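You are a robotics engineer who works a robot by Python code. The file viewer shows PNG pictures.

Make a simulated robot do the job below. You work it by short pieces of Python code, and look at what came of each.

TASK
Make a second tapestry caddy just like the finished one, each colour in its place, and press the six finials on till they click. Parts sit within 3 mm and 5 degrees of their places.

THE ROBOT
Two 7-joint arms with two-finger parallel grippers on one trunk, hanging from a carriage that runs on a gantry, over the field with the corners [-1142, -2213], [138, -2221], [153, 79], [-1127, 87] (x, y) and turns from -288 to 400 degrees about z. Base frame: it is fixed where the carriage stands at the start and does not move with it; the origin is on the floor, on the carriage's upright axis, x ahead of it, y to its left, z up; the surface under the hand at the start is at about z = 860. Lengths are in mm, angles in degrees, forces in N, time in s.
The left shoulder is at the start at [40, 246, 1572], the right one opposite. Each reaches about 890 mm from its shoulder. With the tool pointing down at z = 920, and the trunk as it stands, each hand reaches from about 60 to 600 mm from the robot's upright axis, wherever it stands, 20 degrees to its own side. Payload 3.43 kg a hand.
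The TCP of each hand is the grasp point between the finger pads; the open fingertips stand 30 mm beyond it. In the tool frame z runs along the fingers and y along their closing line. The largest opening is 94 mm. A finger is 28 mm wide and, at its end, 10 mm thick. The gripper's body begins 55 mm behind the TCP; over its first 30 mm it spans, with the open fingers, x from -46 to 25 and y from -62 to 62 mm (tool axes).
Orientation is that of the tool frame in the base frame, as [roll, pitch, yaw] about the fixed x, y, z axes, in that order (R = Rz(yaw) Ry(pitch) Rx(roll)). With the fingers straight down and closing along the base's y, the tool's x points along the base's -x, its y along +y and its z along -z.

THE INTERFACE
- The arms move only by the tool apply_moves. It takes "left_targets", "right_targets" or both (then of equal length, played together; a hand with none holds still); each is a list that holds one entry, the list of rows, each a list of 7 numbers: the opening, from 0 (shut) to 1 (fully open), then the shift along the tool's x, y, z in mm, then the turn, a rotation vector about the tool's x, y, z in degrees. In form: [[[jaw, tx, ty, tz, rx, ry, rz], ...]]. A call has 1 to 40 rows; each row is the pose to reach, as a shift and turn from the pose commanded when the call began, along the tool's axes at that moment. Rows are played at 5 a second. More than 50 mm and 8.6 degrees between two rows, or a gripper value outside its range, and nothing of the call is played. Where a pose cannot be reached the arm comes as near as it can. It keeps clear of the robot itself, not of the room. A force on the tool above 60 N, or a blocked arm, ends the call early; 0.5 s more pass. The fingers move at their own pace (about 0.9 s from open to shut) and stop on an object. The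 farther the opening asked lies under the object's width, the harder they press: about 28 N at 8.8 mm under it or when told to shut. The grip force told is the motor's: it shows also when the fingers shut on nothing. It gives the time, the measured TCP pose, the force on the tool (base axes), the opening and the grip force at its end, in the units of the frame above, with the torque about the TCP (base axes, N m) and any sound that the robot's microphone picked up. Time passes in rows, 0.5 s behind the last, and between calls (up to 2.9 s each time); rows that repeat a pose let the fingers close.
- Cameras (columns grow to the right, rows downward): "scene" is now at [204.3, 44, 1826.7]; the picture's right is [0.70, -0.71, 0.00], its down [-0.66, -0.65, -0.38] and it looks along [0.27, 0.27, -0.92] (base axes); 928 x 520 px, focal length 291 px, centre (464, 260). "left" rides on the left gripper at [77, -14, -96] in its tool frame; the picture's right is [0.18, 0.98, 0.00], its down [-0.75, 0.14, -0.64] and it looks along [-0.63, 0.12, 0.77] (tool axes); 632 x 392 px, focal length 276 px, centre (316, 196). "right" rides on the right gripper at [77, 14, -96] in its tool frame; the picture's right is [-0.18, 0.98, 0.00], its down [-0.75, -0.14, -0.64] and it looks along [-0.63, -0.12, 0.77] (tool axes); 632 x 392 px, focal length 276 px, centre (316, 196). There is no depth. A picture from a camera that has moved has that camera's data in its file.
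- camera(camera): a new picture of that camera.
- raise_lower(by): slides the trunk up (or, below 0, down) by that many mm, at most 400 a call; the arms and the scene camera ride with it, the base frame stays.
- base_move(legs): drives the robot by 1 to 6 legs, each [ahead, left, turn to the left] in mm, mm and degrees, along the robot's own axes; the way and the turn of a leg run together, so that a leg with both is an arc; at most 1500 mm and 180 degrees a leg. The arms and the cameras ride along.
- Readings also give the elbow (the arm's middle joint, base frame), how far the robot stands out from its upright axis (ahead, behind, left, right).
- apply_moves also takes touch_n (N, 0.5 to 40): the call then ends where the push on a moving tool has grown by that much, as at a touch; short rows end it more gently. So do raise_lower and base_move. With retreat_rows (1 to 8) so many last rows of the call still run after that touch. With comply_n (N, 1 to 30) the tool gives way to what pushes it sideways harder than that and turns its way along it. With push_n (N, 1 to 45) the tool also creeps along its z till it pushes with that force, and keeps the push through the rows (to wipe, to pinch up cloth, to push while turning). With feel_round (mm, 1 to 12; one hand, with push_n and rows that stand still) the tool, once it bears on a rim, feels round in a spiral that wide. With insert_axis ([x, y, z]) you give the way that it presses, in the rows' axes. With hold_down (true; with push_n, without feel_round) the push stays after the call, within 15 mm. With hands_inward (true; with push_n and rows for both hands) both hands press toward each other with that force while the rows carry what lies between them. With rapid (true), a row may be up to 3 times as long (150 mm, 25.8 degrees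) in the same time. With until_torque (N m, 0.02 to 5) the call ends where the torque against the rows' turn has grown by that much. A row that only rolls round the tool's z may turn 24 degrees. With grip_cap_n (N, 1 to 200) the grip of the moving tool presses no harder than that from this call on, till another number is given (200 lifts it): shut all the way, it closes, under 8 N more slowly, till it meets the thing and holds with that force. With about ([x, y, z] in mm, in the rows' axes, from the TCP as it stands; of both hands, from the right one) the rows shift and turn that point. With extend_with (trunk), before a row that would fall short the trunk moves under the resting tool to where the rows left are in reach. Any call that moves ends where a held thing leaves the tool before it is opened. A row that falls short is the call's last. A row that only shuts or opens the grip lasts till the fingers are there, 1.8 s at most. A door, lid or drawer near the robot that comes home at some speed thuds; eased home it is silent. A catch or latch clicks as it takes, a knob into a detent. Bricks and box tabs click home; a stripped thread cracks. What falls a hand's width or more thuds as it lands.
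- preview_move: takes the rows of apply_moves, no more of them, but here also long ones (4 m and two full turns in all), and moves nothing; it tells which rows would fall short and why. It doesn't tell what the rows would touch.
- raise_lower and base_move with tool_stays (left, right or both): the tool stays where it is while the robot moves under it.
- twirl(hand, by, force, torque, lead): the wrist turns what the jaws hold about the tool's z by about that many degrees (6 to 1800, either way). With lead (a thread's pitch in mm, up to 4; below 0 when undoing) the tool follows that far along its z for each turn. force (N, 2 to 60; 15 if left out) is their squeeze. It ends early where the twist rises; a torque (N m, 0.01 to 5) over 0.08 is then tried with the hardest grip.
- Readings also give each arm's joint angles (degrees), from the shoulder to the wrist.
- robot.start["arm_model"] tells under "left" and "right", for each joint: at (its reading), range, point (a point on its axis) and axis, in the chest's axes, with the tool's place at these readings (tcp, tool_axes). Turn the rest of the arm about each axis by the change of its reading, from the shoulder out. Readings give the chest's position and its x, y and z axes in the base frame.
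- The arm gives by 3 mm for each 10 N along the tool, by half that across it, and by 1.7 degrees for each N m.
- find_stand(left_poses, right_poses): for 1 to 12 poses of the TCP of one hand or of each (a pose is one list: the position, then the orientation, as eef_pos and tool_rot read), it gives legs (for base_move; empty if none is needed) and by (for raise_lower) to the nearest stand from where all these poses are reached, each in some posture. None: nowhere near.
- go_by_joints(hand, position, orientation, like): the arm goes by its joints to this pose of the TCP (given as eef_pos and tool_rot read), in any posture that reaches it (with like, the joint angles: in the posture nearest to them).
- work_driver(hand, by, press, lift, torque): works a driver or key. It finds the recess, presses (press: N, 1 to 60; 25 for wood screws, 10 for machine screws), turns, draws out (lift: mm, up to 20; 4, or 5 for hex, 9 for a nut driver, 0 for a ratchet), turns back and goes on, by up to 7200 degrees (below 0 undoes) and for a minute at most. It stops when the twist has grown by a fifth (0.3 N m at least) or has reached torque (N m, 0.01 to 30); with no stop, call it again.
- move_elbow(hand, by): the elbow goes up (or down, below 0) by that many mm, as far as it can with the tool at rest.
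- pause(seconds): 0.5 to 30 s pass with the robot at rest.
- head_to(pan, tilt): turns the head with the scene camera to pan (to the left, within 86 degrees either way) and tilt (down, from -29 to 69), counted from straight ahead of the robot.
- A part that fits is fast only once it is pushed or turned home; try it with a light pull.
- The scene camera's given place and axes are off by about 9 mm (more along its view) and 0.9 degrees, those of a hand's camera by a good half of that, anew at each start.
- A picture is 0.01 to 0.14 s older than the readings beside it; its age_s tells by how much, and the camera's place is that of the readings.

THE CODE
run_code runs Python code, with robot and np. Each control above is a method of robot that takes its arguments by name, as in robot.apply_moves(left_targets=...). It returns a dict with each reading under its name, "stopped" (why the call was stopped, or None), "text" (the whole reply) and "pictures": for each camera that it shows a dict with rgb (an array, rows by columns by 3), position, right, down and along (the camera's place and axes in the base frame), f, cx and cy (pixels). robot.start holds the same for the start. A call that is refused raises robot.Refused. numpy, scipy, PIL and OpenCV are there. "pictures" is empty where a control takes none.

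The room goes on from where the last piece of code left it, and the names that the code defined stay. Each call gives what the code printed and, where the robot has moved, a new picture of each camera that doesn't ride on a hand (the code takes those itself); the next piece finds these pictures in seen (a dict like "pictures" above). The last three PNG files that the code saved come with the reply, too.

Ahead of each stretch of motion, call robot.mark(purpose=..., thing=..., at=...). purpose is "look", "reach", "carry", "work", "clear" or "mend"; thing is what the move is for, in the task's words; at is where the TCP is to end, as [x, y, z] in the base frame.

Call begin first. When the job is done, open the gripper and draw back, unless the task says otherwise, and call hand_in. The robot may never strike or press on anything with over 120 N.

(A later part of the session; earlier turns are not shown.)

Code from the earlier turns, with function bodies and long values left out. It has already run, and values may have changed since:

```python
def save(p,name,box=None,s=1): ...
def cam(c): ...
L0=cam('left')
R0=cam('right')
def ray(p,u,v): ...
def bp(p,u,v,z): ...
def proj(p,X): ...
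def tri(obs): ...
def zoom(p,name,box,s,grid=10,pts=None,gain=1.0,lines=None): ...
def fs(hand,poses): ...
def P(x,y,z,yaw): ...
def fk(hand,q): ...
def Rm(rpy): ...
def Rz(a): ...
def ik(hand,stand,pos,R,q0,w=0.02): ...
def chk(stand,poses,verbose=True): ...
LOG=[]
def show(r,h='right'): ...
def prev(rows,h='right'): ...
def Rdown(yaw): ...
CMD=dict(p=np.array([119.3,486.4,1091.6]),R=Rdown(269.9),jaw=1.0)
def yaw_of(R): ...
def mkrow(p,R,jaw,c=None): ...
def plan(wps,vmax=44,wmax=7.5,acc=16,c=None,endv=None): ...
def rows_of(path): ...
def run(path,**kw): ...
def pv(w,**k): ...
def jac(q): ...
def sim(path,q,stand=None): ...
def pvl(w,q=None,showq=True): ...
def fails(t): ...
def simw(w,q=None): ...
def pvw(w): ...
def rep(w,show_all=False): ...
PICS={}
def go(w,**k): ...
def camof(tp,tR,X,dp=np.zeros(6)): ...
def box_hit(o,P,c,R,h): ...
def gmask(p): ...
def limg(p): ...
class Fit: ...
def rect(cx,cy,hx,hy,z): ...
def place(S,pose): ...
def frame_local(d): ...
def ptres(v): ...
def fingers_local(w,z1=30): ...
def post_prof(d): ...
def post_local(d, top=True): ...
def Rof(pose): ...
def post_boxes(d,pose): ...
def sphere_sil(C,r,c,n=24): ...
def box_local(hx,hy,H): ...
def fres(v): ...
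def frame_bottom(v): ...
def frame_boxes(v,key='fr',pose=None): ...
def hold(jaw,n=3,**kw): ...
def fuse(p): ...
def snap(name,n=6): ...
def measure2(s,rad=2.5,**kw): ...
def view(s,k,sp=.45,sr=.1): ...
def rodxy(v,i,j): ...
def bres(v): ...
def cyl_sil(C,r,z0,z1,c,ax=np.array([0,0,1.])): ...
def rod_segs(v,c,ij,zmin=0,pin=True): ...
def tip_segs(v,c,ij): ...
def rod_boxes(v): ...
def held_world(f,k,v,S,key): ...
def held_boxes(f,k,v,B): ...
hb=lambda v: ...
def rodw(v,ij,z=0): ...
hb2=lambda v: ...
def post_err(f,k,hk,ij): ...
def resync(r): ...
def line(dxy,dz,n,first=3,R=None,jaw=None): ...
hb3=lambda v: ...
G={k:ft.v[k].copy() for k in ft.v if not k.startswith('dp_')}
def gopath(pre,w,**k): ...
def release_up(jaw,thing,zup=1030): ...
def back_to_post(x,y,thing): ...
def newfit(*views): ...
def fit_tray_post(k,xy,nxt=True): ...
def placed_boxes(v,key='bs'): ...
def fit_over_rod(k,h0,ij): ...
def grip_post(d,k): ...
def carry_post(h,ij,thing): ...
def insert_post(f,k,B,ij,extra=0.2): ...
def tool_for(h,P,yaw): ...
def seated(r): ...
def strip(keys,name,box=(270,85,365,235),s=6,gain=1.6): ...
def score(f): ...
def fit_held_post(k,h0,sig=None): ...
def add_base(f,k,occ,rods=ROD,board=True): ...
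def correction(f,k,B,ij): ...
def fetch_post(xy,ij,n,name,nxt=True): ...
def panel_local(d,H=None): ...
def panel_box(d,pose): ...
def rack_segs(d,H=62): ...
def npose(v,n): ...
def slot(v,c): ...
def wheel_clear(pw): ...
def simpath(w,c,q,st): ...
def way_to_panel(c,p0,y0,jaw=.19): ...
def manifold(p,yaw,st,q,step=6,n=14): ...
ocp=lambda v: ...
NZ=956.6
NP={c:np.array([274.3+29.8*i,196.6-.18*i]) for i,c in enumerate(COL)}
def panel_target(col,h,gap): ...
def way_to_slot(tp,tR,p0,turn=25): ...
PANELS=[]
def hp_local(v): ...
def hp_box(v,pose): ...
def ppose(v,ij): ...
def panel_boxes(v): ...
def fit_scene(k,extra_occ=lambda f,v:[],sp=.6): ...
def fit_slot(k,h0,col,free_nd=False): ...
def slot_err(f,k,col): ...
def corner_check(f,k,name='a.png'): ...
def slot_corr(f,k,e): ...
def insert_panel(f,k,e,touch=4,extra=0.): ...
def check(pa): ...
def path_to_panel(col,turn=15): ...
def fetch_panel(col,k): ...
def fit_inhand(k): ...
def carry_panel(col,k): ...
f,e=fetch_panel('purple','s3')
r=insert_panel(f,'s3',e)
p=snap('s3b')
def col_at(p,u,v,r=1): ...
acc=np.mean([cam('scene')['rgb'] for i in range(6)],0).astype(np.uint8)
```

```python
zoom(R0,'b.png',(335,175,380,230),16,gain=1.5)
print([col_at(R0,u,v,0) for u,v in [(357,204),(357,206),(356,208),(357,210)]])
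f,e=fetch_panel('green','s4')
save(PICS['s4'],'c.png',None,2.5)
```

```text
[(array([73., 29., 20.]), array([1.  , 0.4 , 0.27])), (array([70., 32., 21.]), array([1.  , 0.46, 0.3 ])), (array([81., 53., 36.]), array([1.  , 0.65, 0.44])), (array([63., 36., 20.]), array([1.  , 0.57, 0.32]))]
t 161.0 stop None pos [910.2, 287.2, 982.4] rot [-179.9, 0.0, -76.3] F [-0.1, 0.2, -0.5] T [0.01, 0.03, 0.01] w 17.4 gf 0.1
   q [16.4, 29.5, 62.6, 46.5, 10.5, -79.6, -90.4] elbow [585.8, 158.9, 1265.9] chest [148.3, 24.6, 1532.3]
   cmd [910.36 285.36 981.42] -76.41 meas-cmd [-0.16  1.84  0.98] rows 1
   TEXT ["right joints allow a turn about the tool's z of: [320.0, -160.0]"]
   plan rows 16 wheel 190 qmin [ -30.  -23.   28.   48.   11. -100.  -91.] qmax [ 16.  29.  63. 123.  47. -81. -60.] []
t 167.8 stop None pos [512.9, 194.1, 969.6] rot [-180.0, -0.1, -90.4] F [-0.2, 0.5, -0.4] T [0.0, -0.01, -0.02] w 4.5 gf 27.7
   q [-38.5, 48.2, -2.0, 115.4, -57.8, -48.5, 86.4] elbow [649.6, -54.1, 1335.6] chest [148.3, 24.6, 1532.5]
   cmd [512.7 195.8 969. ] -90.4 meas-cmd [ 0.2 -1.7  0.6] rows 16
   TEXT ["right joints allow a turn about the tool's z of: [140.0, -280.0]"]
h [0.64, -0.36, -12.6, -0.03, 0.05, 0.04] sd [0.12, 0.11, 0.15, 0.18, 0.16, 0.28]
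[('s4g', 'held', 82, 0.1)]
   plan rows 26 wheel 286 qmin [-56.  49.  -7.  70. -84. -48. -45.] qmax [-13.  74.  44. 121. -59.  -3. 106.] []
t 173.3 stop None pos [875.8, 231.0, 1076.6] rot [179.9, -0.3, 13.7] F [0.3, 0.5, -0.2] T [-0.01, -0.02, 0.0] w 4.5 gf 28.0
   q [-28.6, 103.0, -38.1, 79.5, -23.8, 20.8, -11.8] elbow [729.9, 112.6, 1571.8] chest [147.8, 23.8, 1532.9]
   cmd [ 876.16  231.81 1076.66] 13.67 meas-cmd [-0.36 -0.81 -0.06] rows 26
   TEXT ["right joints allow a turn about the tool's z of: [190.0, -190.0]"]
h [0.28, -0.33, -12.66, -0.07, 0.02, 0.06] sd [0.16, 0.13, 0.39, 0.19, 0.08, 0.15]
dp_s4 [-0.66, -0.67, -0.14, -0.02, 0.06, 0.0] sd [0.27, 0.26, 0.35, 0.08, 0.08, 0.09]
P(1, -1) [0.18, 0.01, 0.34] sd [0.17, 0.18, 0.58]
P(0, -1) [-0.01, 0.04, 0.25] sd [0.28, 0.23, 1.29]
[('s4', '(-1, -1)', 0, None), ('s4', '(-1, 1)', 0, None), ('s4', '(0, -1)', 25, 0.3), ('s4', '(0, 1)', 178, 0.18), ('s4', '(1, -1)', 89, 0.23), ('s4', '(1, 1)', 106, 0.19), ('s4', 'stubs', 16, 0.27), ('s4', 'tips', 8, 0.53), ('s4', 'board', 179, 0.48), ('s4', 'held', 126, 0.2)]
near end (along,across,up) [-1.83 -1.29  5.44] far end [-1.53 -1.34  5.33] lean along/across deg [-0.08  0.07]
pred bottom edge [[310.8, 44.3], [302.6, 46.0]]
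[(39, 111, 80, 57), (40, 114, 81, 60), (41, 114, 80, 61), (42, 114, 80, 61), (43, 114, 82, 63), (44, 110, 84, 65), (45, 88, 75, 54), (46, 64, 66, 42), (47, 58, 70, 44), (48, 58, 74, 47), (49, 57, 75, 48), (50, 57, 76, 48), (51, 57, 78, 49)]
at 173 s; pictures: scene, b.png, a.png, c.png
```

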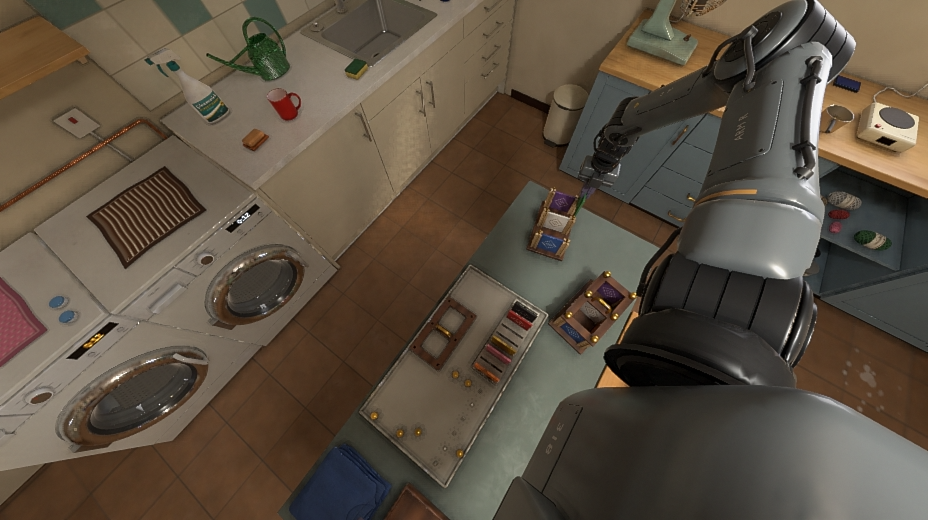

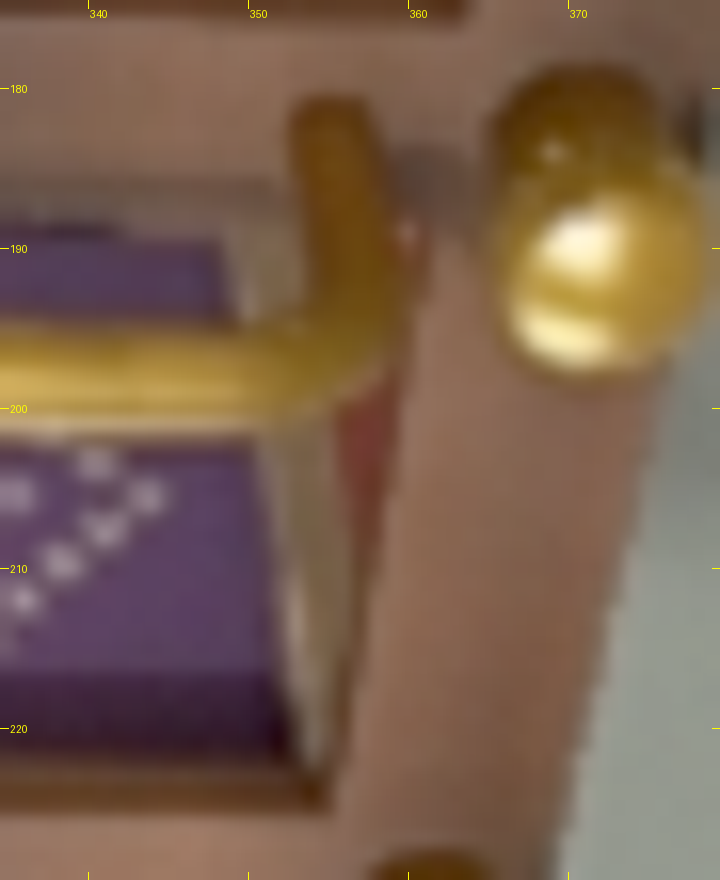

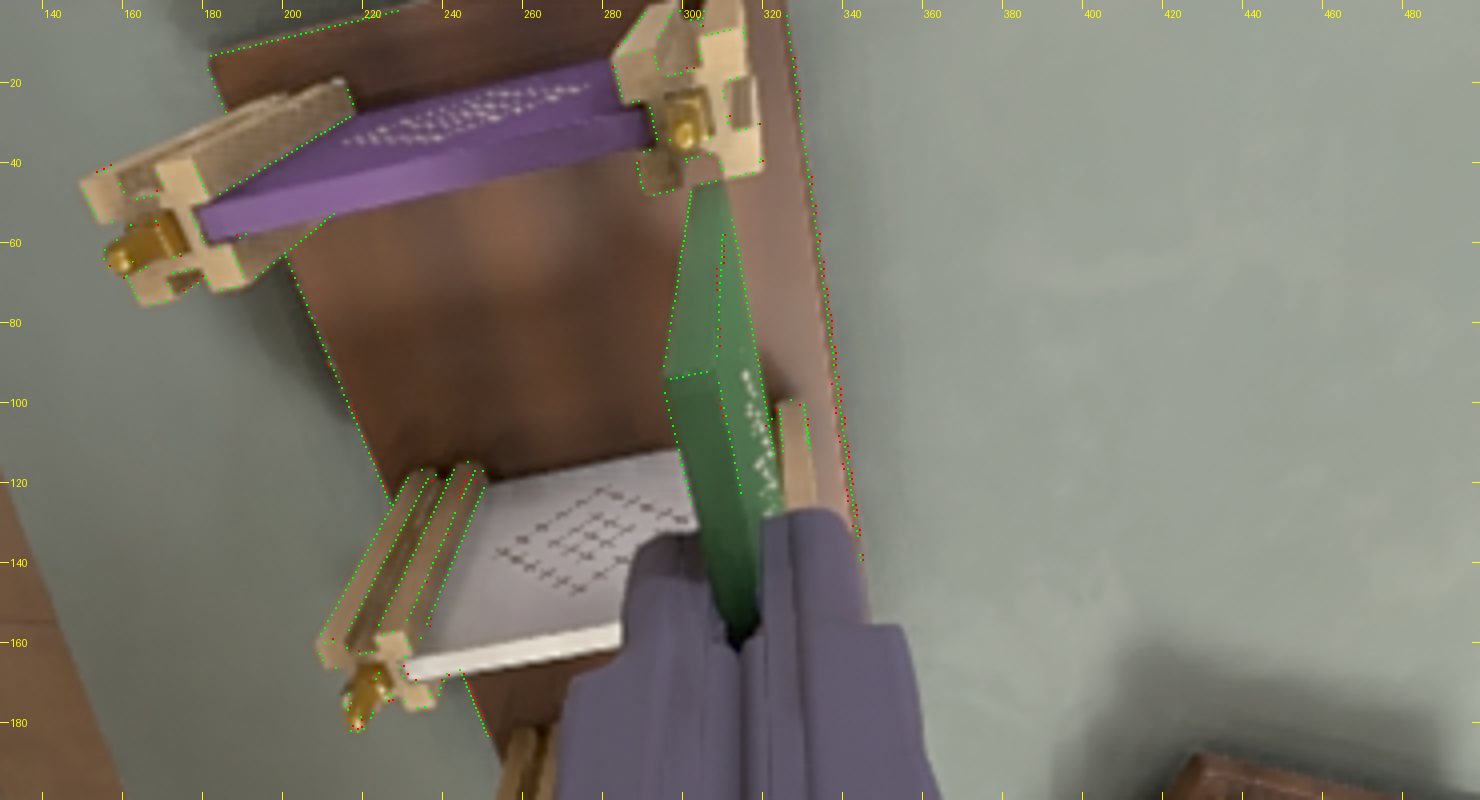

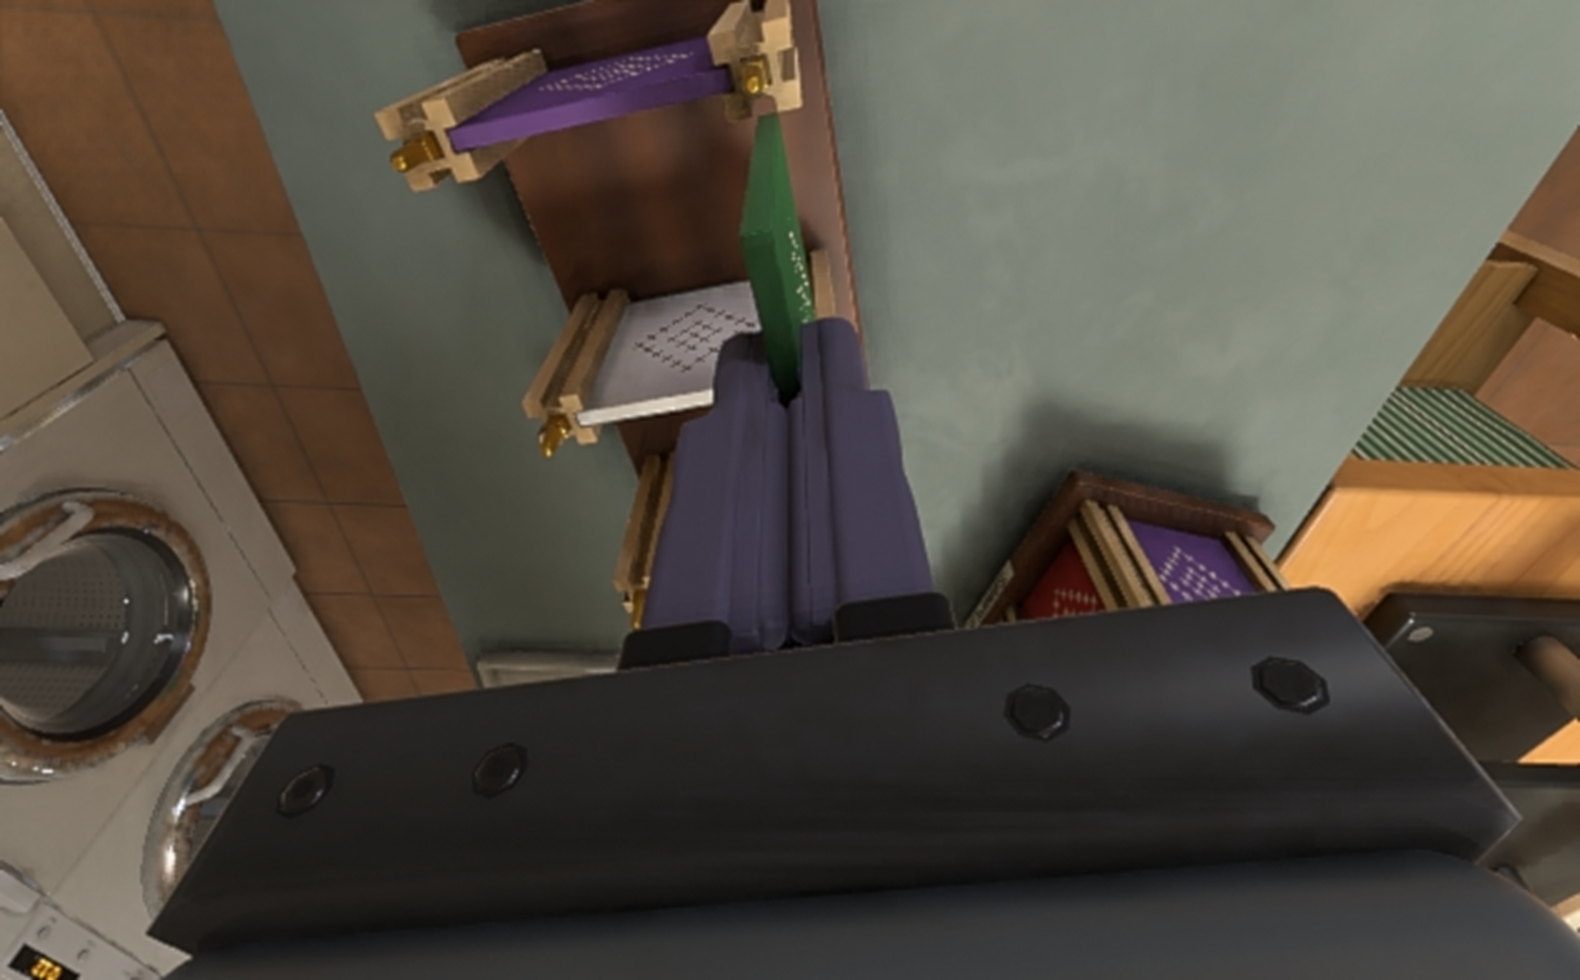

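```python
zoom(PICS['s4'],'c.png',(370,180,530,260),8,gain=1.6)
def refine(f,k,e,col,dz=2):
    d,Rd=slot_corr(f,k,e)
    run([(CMD['p']+[d[0],d[1],-dz],Rd@CMD['R'],0)])
    snap(k+'a');f,e=fit_slot(k+'a',f.v['h'],col);return f,e,k+'a'
f,e,k=refine(f,'s4',e,'green')
assert np.abs(e['E'][:,:2]).max()<1.2
r=insert_panel(f,k,e)
p=snap('s4b');zoom(p,'b.png',(100,0,540,270),3,gain=1.3)
```

```text
corr [ 1.5   1.6  -5.38] yaw -0.04
t 173.8 stop None pos [876.6, 233.9, 1074.7] rot [179.8, -0.3, 13.7] F [-0.7, 0.2, -0.3] T [-0.01, 0.02, 0.02] w 4.5 gf 27.9
   q [-29.4, 102.2, -36.6, 78.7, -24.9, 20.7, -12.5] elbow [730.8, 110.2, 1568.0] chest [147.8, 23.8, 1532.8]
   cmd [ 877.65  233.41 1074.66] 13.63 meas-cmd [-1.05  0.49  0.04] rows 1
   TEXT ["right joints allow a turn about the tool's z of: [190.0, -190.0]"]
h [0.33, -0.33, -12.7, -0.08, 0.01, 0.11] sd [0.16, 0.12, 0.39, 0.19, 0.09, 0.15]
dp_s4a [-0.77, -0.94, -0.12, -0.06, 0.06, 0.03] sd [0.26, 0.27, 0.35, 0.08, 0.08, 0.09]
P(1, -1) [0.22, 0.07, 0.37] sd [0.16, 0.18, 0.58]
P(0, -1) [0.01, 0.1, 0.54] sd [0.27, 0.23, 1.27]
[('s4a', '(-1, -1)', 0, None), ('s4a', '(-1, 1)', 0, None), ('s4a', '(0, -1)', 35, 0.3), ('s4a', '(0, 1)', 175, 0.12), ('s4a', '(1, -1)', 94, 0.25), ('s4a', '(1, 1)', 111, 0.17), ('s4a', 'stubs', 15, 0.28), ('s4a', 'tips', 10, 0.4), ('s4a', 'board', 181, 0.49), ('s4a', 'held', 132, 0.19)]
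near end (along,across,up) [-0.54  0.04  3.33] far end [-0.22 -0.06  3.35] lean along/across deg [0.01 0.18]
corr [ 0.42 -0.21 -3.34] yaw -0.08
t 179.1 stop stopped in row 22 (right hand): the force on the tool changed by as much as was asked; the commanded pose now lies on the row's line, as far along as the tool got pos [878.1, 233.5, 983.0] rot [-179.7, 0.0, 13.8] F [-0.5, -0.7, 1.2] T [-0.02, 0.02, 0.02] w 4.5 gf 28.1
   q [-12.5, 73.8, -22.2, 55.8, -51.8, 5.2, -44.8] elbow [717.1, 69.7, 1424.4] chest [148.9, 24.5, 1531.5]
   cmd [878.08 233.2  981.86] 13.55 meas-cmd [0.02 0.3  1.14] rows 22
   TEXT ["right joints allow a turn about the tool's z of: [360.0, -140.0]", "stopped in row 22 (right hand): the force on the tool changed by as much as was asked; the commanded pose now lies on the row's line, as far along as the tool got"]
STOPPED at 983.0 of 981.8598663578302 row 22
at 179 s; pictures: scene, c.png, b.png
```

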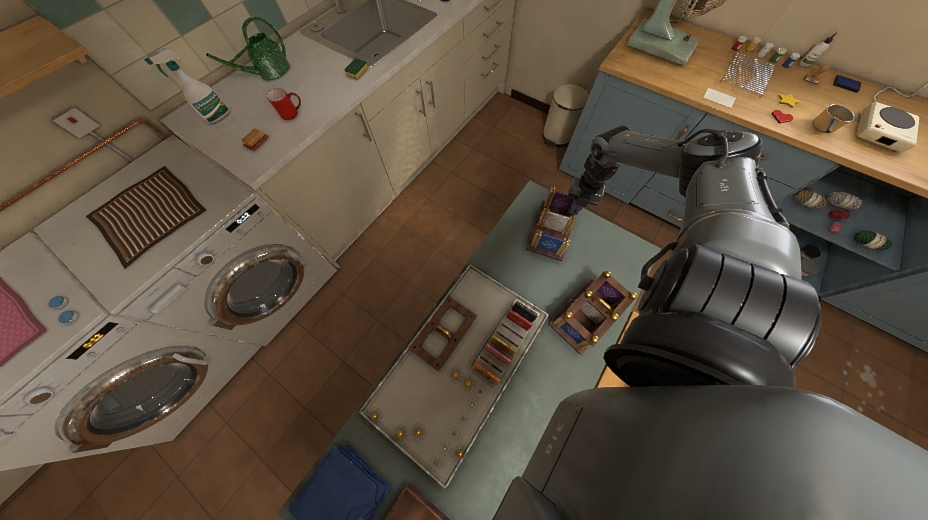

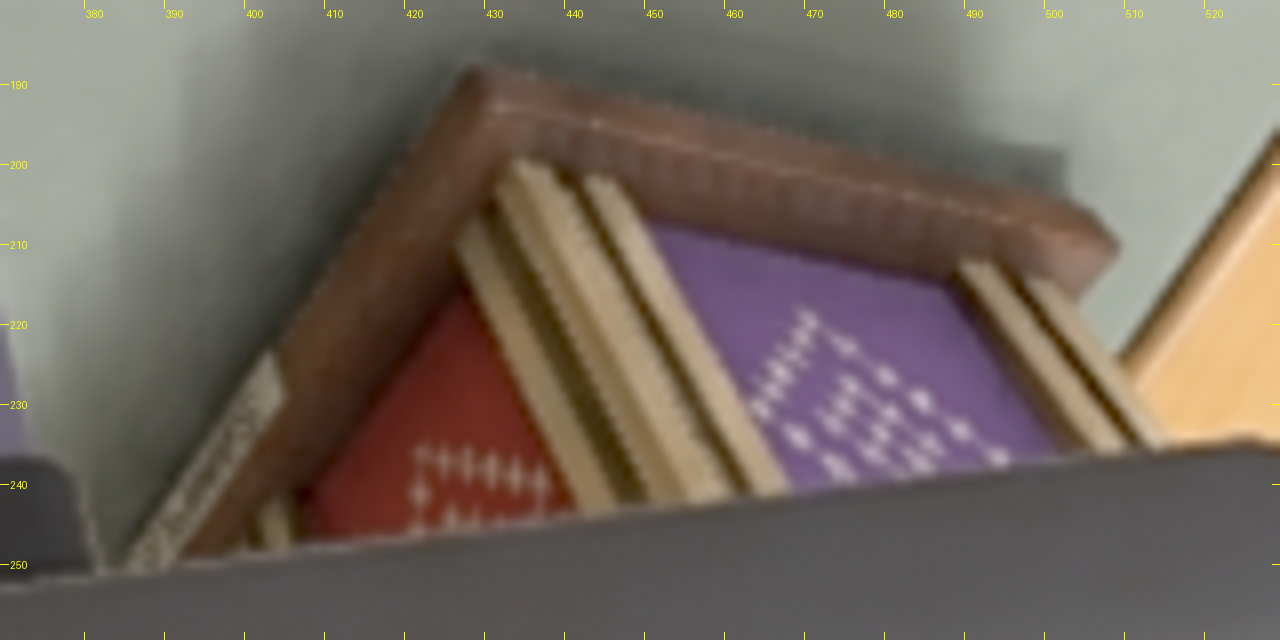

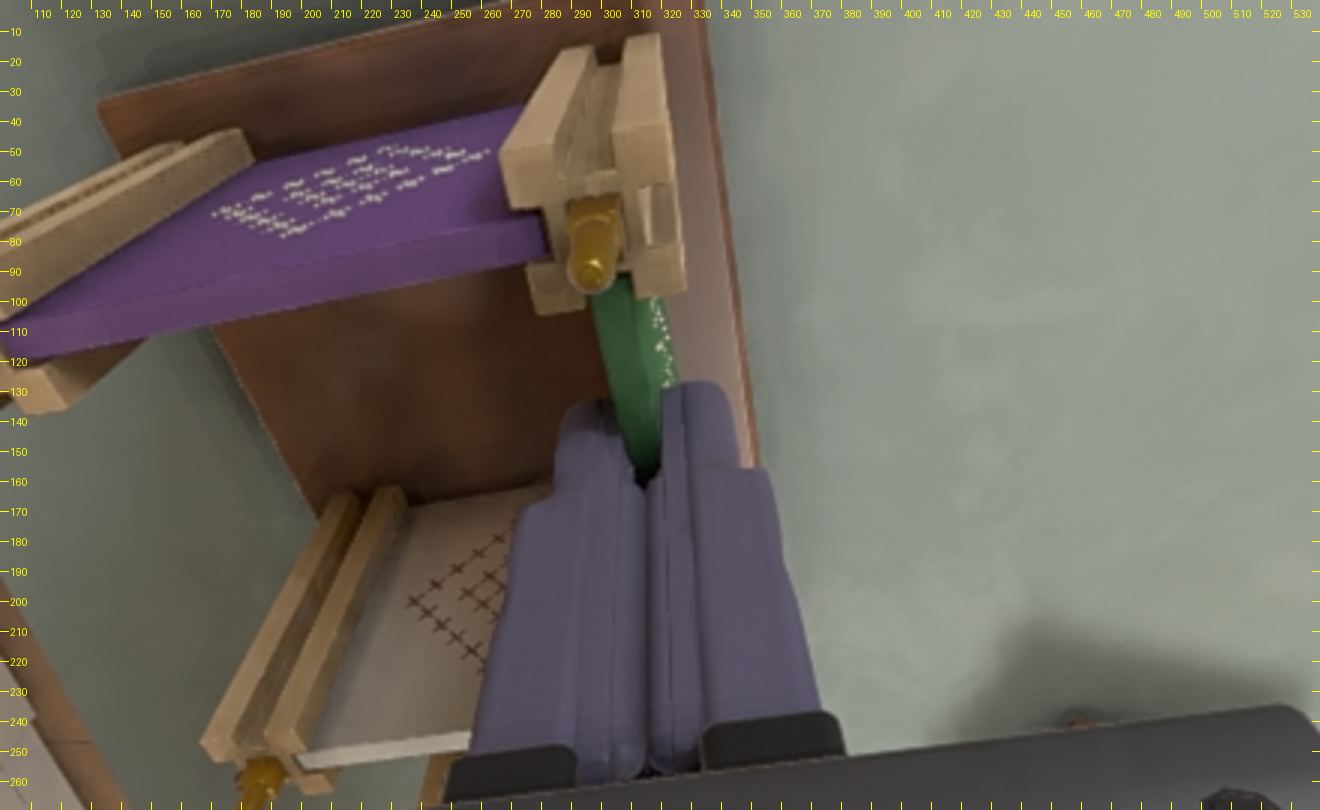

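```python
PANELS.append('green');BIAS=np.array([-.6,-.3,0])
f,e=fetch_panel('red','s5')
```

```text
t 179.6 stop None pos [878.1, 233.4, 983.0] rot [-179.7, 0.0, 13.8] F [0.0, -0.4, 0.7] T [0.0, -0.03, 0.03] w 18.4 gf 0.0
   q [-12.5, 73.8, -22.2, 55.8, -51.8, 5.2, -44.8] elbow [717.1, 69.7, 1424.4] chest [148.9, 24.5, 1531.5]
   cmd [878.08 233.2  983.  ] 13.55 meas-cmd [0.02 0.2  0.  ] rows 1
   TEXT ["right joints allow a turn about the tool's z of: [360.0, -140.0]"]
   plan rows 21 wheel 338 qmin [-45.  58. -30.  57. -65. -51. -43.] qmax [-15. 100. -15. 123. -25.  16. 113.] []
t 184.8 stop None pos [452.4, 195.0, 968.9] rot [-179.7, 0.2, -90.4] F [-0.6, 0.5, 0.5] T [0.02, 0.01, 0.03] w 4.5 gf 27.7
   q [-19.7, 59.5, -33.2, 119.0, -50.5, -50.5, 104.2] elbow [681.0, 29.0, 1346.0] chest [148.9, 24.5, 1531.8]
   cmd [453.1  195.52 969.  ] -90.4 meas-cmd [-0.7  -0.52 -0.1 ] rows 21
   TEXT ["right joints allow a turn about the tool's z of: [160.0, -290.0]"]
h [-0.05, -0.23, -12.39, 0.01, 0.04, 0.02] sd [0.15, 0.12, 0.15, 0.18, 0.16, 0.28]
[('s5g', 'held', 83, 0.18)]
   plan rows 25 wheel 347 qmin [-20.  56. -33.  64. -81. -50. -39.] qmax [  1. 100. -12. 125. -45.   9. 122.] []
t 190.2 stop None pos [856.6, 319.3, 1076.3] rot [180.0, 0.0, 13.6] F [-0.1, -0.3, -0.4] T [0.01, -0.01, -0.02] w 4.5 gf 27.5
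   q [8.3, 81.6, -34.2, 65.4, -63.1, 2.8, -34.5] elbow [723.7, 101.5, 1470.9] chest [149.4, 23.8, 1532.6]
   cmd [ 856.16  319.96 1076.15] 13.67 meas-cmd [ 0.44 -0.66  0.15] rows 25
   TEXT ["right joints allow a turn about the tool's z of: [220.0, -140.0]"]
h [0.22, -0.31, -12.44, -0.05, -0.09, -0.32] sd [0.17, 0.13, 0.39, 0.19, 0.08, 0.16]
dp_s5 [-0.78, -0.72, -0.61, -0.03, 0.05, -0.1] sd [0.24, 0.23, 0.29, 0.08, 0.08, 0.07]
P(1, 1) [0.09, 0.03, -0.69] sd [0.16, 0.16, 0.63]
P(0, 1) [0.02, -0.11, -0.25] sd [0.28, 0.22, 1.25]
[('s5', '(-1, -1)', 152, 0.12), ('s5', '(-1, 1)', 0, None), ('s5', '(0, -1)', 128, 0.15), ('s5', '(0, 1)', 42, 0.25), ('s5', '(1, -1)', 51, 0.12), ('s5', '(1, 1)', 99, 0.25), ('s5', 'stubs', 26, 0.21), ('s5', 'tips', 15, 0.2), ('s5', 'board', 45, 0.43), ('s5', 'held', 127, 0.2)]
near end (along,across,up) [ 0.45 -1.2   4.78] far end [ 0.65 -0.64  4.44] lean along/across deg [-0.26  0.11]
pred bottom edge [[310.8, 43.5], [302.5, 45.2]]
[(38, 86, 62, 31), (39, 82, 59, 32), (40, 86, 64, 41), (41, 86, 64, 44), (42, 74, 50, 33), (43, 77, 51, 36), (44, 78, 45, 33), (45, 72, 33, 23), (46, 78, 33, 24), (47, 82, 34, 25), (48, 89, 38, 28), (49, 93, 38, 29), (50, 97, 39, 30)]
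at 190 s; pictures: scene, a.png
```

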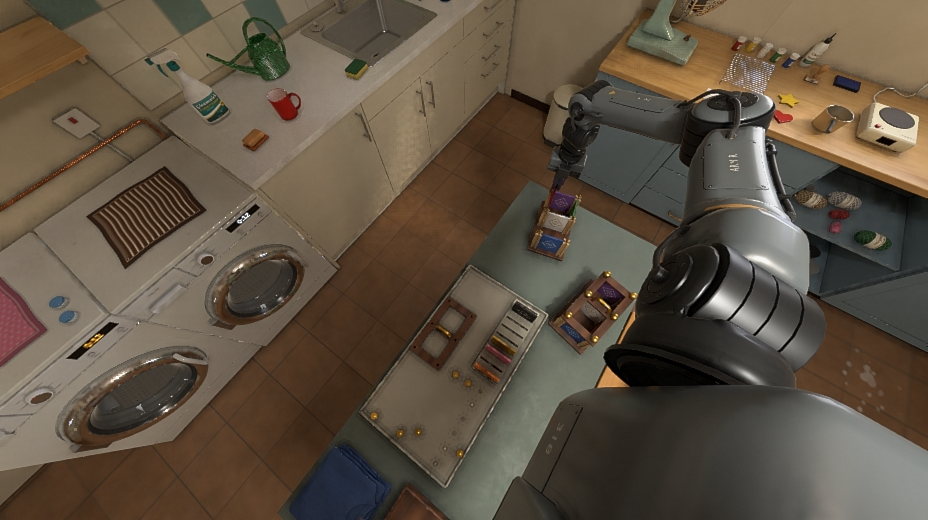

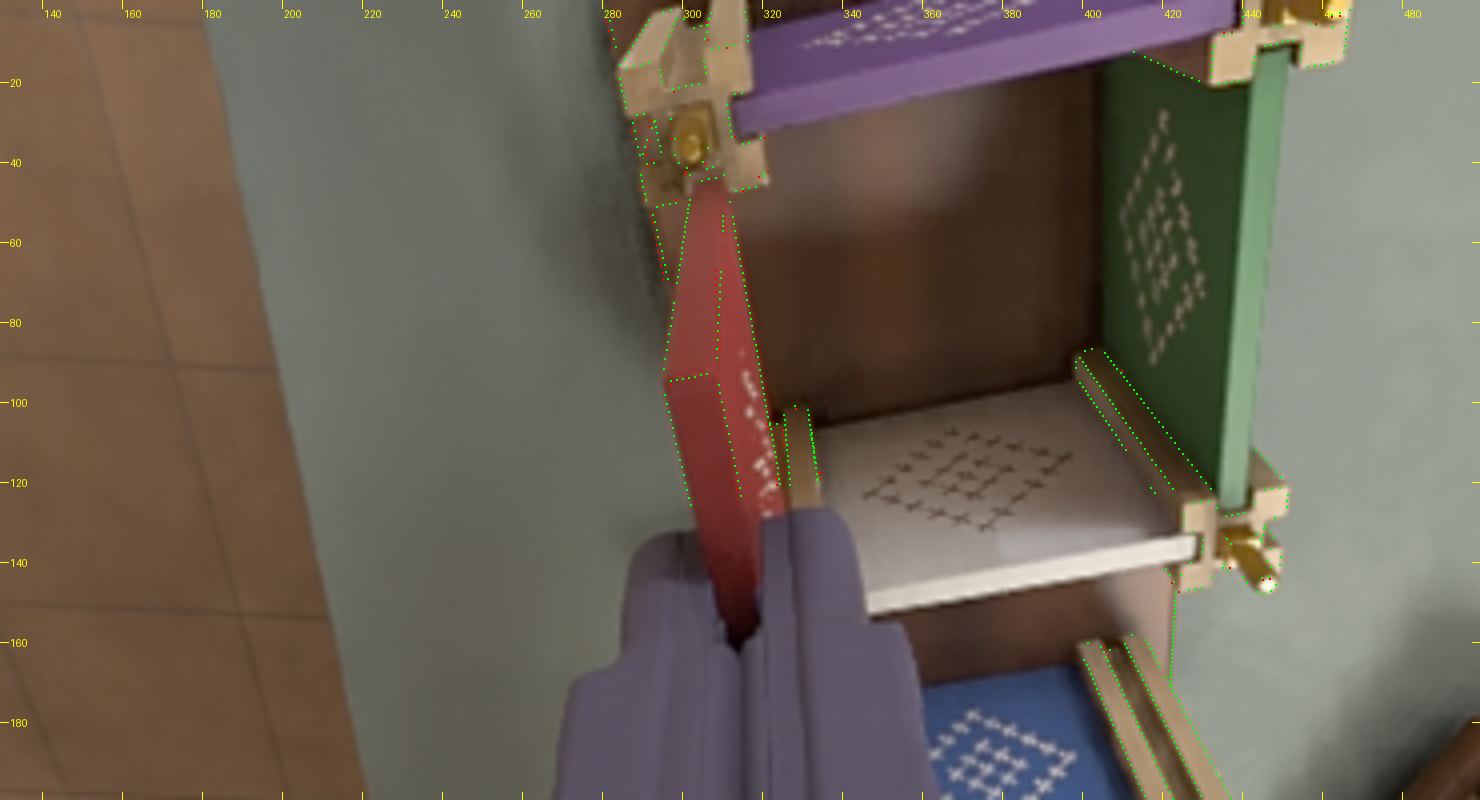

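```python
r=insert_panel(f,'s5',e)
p=snap('s5b');zoom(p,'b.png',(100,0,540,270),3,gain=1.3)
assert r['right_eef_pos'][2]<984.8
PANELS.append('red');BIAS=np.array([-.2,-1.,0])
f,e=fetch_panel('orange','s6')
```

```text
corr [-0.26  0.68 -4.61] yaw 0.42
t 195.4 stop stopped in row 22 (right hand): the force on the tool changed by as much as was asked; the commanded pose now lies on the row's line, as far along as the tool got pos [856.3, 320.5, 983.7] rot [180.0, 0.1, 14.0] F [0.3, 0.5, 0.5] T [0.01, 0.01, -0.04] w 4.5 gf 27.9
   q [17.5, 66.8, -40.4, 44.9, -59.6, -1.4, -48.0] elbow [697.7, 128.9, 1398.5] chest [149.4, 23.8, 1532.6]
   cmd [855.9  320.64 982.08] 14.09 meas-cmd [ 0.4  -0.14  1.62] rows 22
   TEXT ["right joints allow a turn about the tool's z of: [360.0, -140.0]", "stopped in row 22 (right hand): the force on the tool changed by as much as was asked; the commanded pose now lies on the row's line, as far along as the tool got"]
STOPPED at 983.7 of 982.0793402979905 row 22
t 196.2 stop None pos [856.3, 320.5, 983.6] rot [180.0, 0.1, 14.0] F [-0.4, -0.1, -0.6] T [-0.01, -0.01, 0.0] w 18.4 gf 0.1
   q [17.6, 66.8, -40.4, 44.8, -59.6, -1.4, -48.0] elbow [697.7, 128.9, 1398.5] chest [149.4, 23.8, 1532.6]
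   cmd [855.9  320.64 983.7 ] 14.09 meas-cmd [ 0.4  -0.14 -0.1 ] rows 1
   TEXT ["right joints allow a turn about the tool's z of: [360.0, -140.0]"]
   plan rows 23 wheel 362 qmin [-11.  36. -82.  47. -84. -60. -47.] qmax [ 27.  85. -29. 121. -51.  -0. 164.] []
t 201.7 stop None pos [274.0, 196.2, 967.7] rot [-179.9, 0.3, -90.4] F [-0.4, -0.2, 0.0] T [0.02, 0.01, -0.07] w 4.5 gf 27.6
   q [23.4, 36.6, -82.1, 113.3, -71.6, -60.6, 152.2] elbow [573.8, 181.6, 1268.4] chest [149.4, 23.8, 1532.3]
   cmd [274.6 196.6 969. ] -90.4 meas-cmd [-0.6 -0.4 -1.3] rows 23
   TEXT ["right joints allow a turn about the tool's z of: [220.0, -360.0]"]
h [-0.8, -0.18, -11.65, -0.01, -0.25, 0.01] sd [0.14, 0.12, 0.15, 0.18, 0.17, 0.28]
[('s6g', 'held', 81, 0.2)]
   plan rows 24 wheel 394 qmin [ 24.  35. -90.  98. -84. -60. -16.] qmax [ 46. 106. -81. 126. -38.   4. 171.] []
t 207.0 stop None pos [789.7, 211.6, 1075.6] rot [-179.8, -0.1, 13.5] F [0.0, -0.3, -0.7] T [0.01, -0.02, 0.0] w 4.5 gf 28.2
   q [53.8, 102.5, -101.9, 97.4, -41.9, 1.6, -18.7] elbow [732.5, 26.8, 1551.9] chest [148.3, 24.4, 1531.4]
   cmd [ 790.25  212.08 1075.41] 13.67 meas-cmd [-0.55 -0.48  0.19] rows 24
   TEXT ["right joints allow a turn about the tool's z of: [190.0, -150.0]"]
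h [-0.77, -0.26, -11.63, 0.03, -0.18, -0.42] sd [0.16, 0.12, 0.39, 0.18, 0.08, 0.15]
dp_s6 [-0.4, -0.58, -0.37, -0.02, 0.05, 0.01] sd [0.27, 0.26, 0.34, 0.08, 0.09, 0.09]
P(0, -1) [0.05, 0.15, 0.57] sd [0.17, 0.18, 0.61]
P(-1, -1) [-0.03, -0.1, -0.12] sd [0.26, 0.23, 1.26]
[('s6', '(-1, -1)', 36, 0.27), ('s6', '(-1, 1)', 182, 0.13), ('s6', '(0, -1)', 81, 0.22), ('s6', '(0, 1)', 97, 0.35), ('s6', '(1, -1)', 0, None), ('s6', '(1, 1)', 0, None), ('s6', 'stubs', 16, 0.17), ('s6', 'tips', 10, 0.34), ('s6', 'board', 163, 0.78), ('s6', 'held', 133, 0.12)]
near end (along,across,up) [-0.21 -0.42  4.58] far end [-0.02 -0.18  3.94] lean along/across deg [-0.48  0.05]
pred bottom edge [[311.1, 45.2], [302.9, 47.0]]
[(40, 109, 83, 48), (41, 92, 68, 42), (42, 81, 58, 39), (43, 98, 74, 58), (44, 105, 78, 62), (45, 107, 76, 59), (46, 108, 69, 48), (47, 111, 64, 36), (48, 119, 65, 33), (49, 124, 67, 32), (50, 128, 69, 32), (51, 131, 70, 32), (52, 135, 72, 33)]
at 207 s; pictures: scene, b.png, a.png
```

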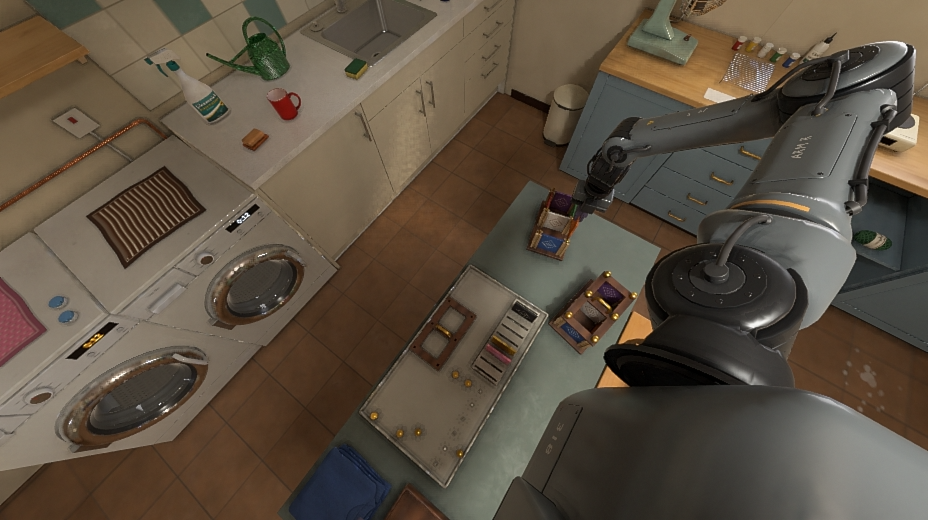

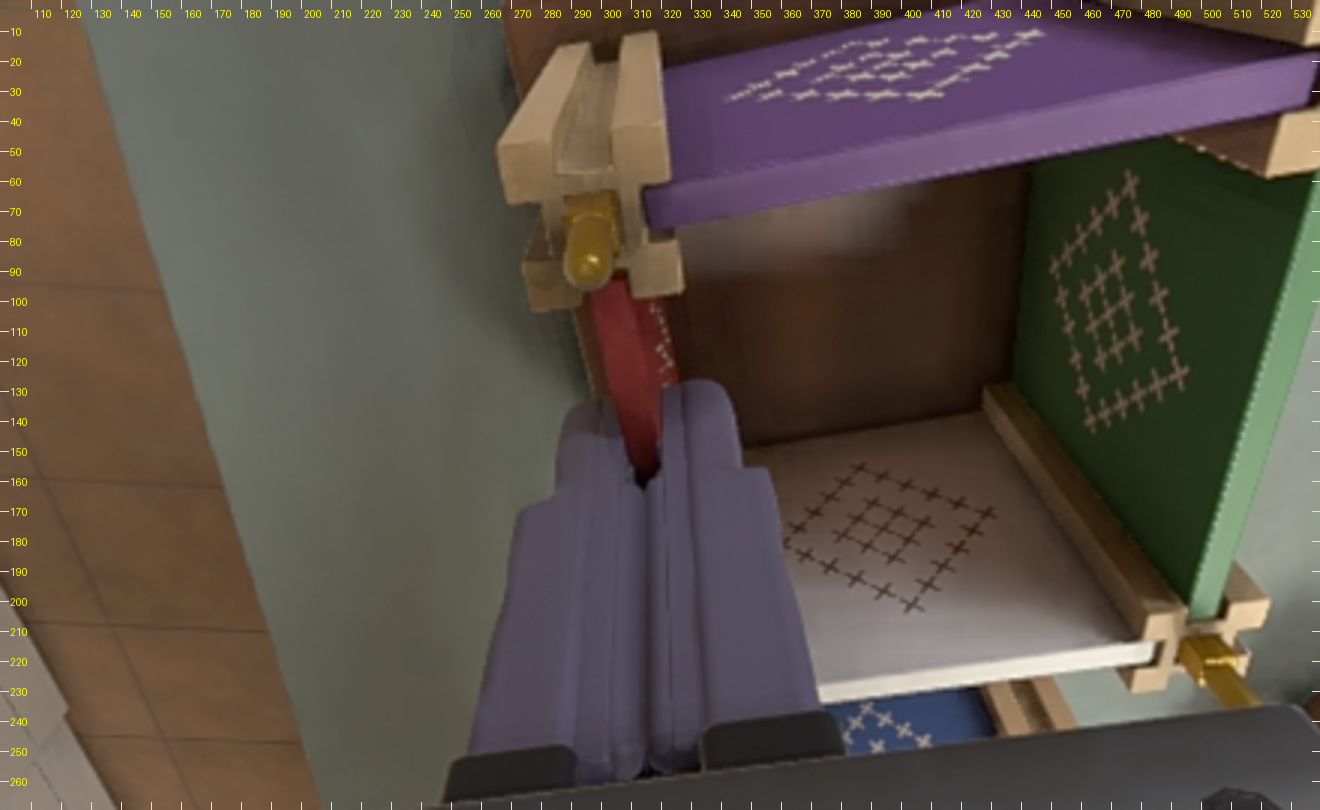

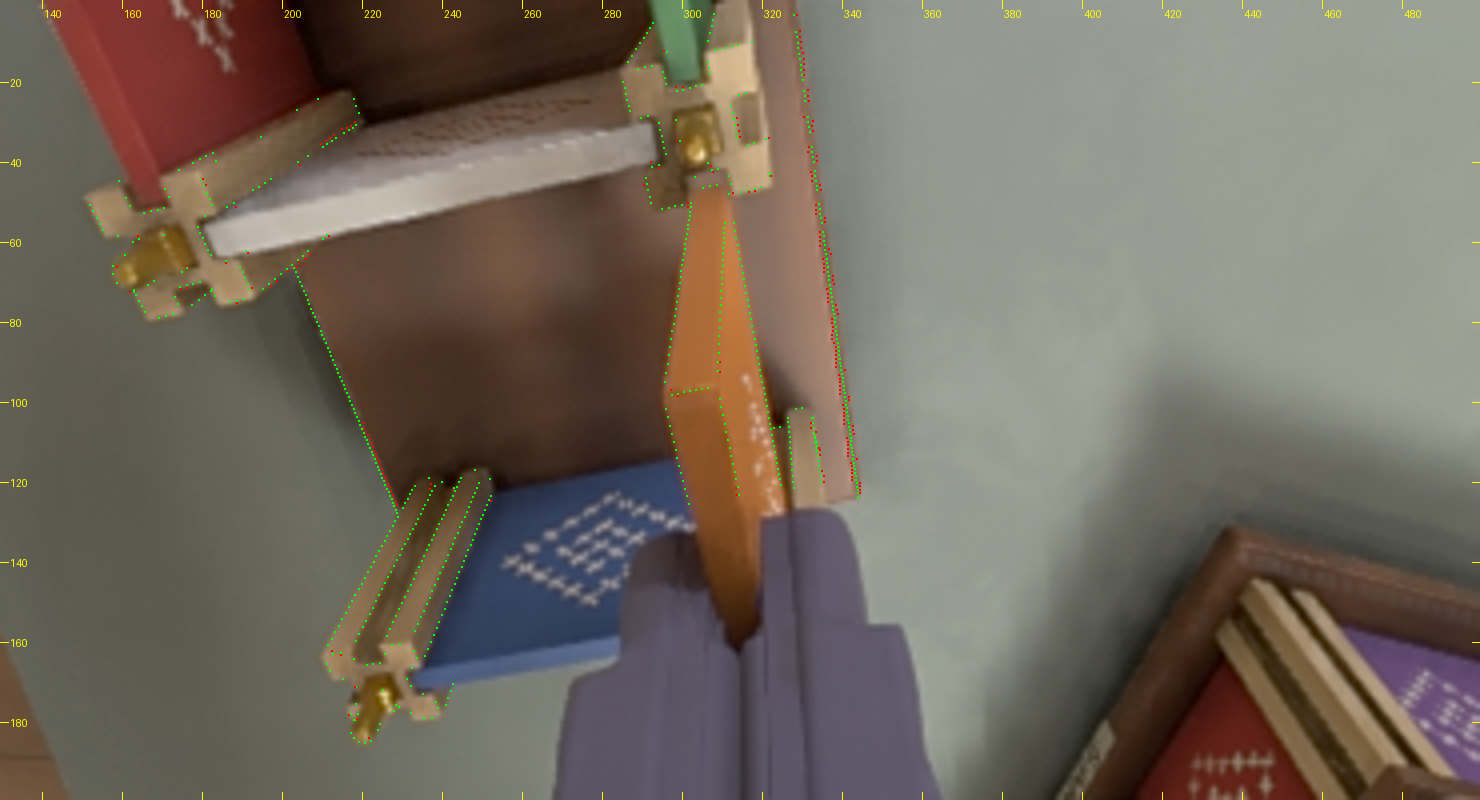

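```python
r=insert_panel(f,'s6',e,extra=-.5)
p=snap('s6b');zoom(p,'b.png',(100,0,632,270),3,gain=1.3)
assert r['right_eef_pos'][2]<984.5
PANELS.append('orange')
f,e=fetch_panel('yellow','s7')
```

```text
corr [ 0.88  0.43 -4.26] yaw 0.18
t 212.2 stop stopped in row 22 (right hand): the force on the tool changed by as much as was asked; the commanded pose now lies on the row's line, as far along as the tool got pos [791.5, 213.9, 980.6] rot [180.0, 0.3, 14.1] F [0.0, -0.1, 1.1] T [0.02, -0.01, 0.01] w 4.5 gf 28.1
   q [46.5, 88.5, -109.1, 84.1, -27.6, 4.4, -15.8] elbow [733.9, 80.5, 1495.9] chest [148.3, 24.5, 1531.4]
   cmd [791.13 212.5  982.18] 13.84 meas-cmd [ 0.37  1.4  -1.58] rows 22
   TEXT ["right joints allow a turn about the tool's z of: [180.0, -150.0]", "stopped in row 22 (right hand): the force on the tool changed by as much as was asked; the commanded pose now lies on the row's line, as far along as the tool got"]
STOPPED at 980.6 of 982.176149845577 row 22
t 213.0 stop None pos [791.5, 213.9, 980.6] rot [180.0, 0.3, 14.1] F [0.3, 0.0, -0.5] T [0.0, -0.01, -0.04] w 18.6 gf 0.0
   q [46.5, 88.5, -109.1, 84.1, -27.6, 4.4, -15.8] elbow [733.9, 80.5, 1495.9] chest [148.3, 24.5, 1531.4]
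   cmd [791.13 212.5  980.6 ] 13.84 meas-cmd [0.37 1.4  0.  ] rows 1
   TEXT ["right joints allow a turn about the tool's z of: [180.0, -150.0]"]
   plan rows 22 wheel 427 qmin [  43.   52. -109.   85.  -56.  -50.  -17.] qmax [  54.   97. -104.  126.  -28.    5.  148.] []
t 218.4 stop None pos [364.8, 196.3, 969.6] rot [-180.0, 0.2, -90.5] F [-0.6, -0.4, -0.4] T [0.02, 0.02, 0.02] w 4.7 gf 27.7
   q [42.6, 52.3, -107.2, 120.1, -47.7, -50.4, 142.5] elbow [645.4, 210.6, 1356.4] chest [148.3, 24.5, 1531.1]
   cmd [363.7  196.06 969.  ] -90.4 meas-cmd [1.1  0.24 0.6 ] rows 22
   TEXT ["right joints allow a turn about the tool's z of: [30.0, -330.0]"]
h [-0.42, -0.2, -13.01, -0.03, -0.28, 0.06] sd [0.13, 0.12, 0.15, 0.18, 0.16, 0.28]
[('s7g', 'held', 84, 0.17)]
   plan rows 23 wheel 429 qmin [  43.   52. -107.   92.  -66.  -51.  -15.] qmax [ 66.  96. -99. 126. -49.  -0. 154.] []
t 223.4 stop None pos [768.8, 300.3, 1077.6] rot [-179.9, -0.2, 13.7] F [-1.0, 0.9, -0.5] T [-0.01, 0.0, 0.04] w 4.7 gf 28.1
   q [58.3, 92.4, -96.1, 92.0, -52.1, -0.1, -14.3] elbow [735.4, 75.3, 1518.6] chest [148.9, 23.8, 1531.0]
   cmd [ 768.61  299.47 1076.77] 13.67 meas-cmd [0.19 0.83 0.83] rows 23
   TEXT ["right joints allow a turn about the tool's z of: [180.0, -150.0]"]
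h [-0.18, -0.37, -13.08, 0.04, -0.21, -0.19] sd [0.16, 0.12, 0.39, 0.18, 0.08, 0.14]
dp_s7 [-0.29, -0.54, 0.15, -0.08, 0.02, -0.06] sd [0.27, 0.27, 0.35, 0.09, 0.1, 0.09]
P(0, 1) [0.09, 0.11, 0.0] sd [0.18, 0.19, 0.62]
P(-1, 1) [0.01, -0.18, -0.25] sd [0.27, 0.22, 1.25]
[('s7', '(-1, -1)', 134, 0.15), ('s7', '(-1, 1)', 42, 0.26), ('s7', '(0, -1)', 50, 0.13), ('s7', '(0, 1)', 89, 0.29), ('s7', '(1, -1)', 0, None), ('s7', '(1, 1)', 0, None), ('s7', 'stubs', 15, 0.24), ('s7', 'tips', 8, 0.27), ('s7', 'board', 50, 0.63), ('s7', 'held', 136, 0.16)]
near end (along,across,up) [0.16 0.31 5.9 ] far end [0.36 0.61 5.49] lean along/across deg [-0.31  0.22]
pred bottom edge [[311.3, 44.2], [303.1, 46.0]]
[(39, 98, 71, 29), (40, 81, 59, 30), (41, 74, 54, 34), (42, 77, 56, 39), (43, 82, 59, 42), (44, 84, 60, 37), (45, 97, 73, 37), (46, 113, 90, 41), (47, 117, 93, 36), (48, 121, 96, 35), (49, 125, 100, 36), (50, 131, 104, 38), (51, 136, 107, 39)]
at 223 s; pictures: scene, b.png, a.png
```

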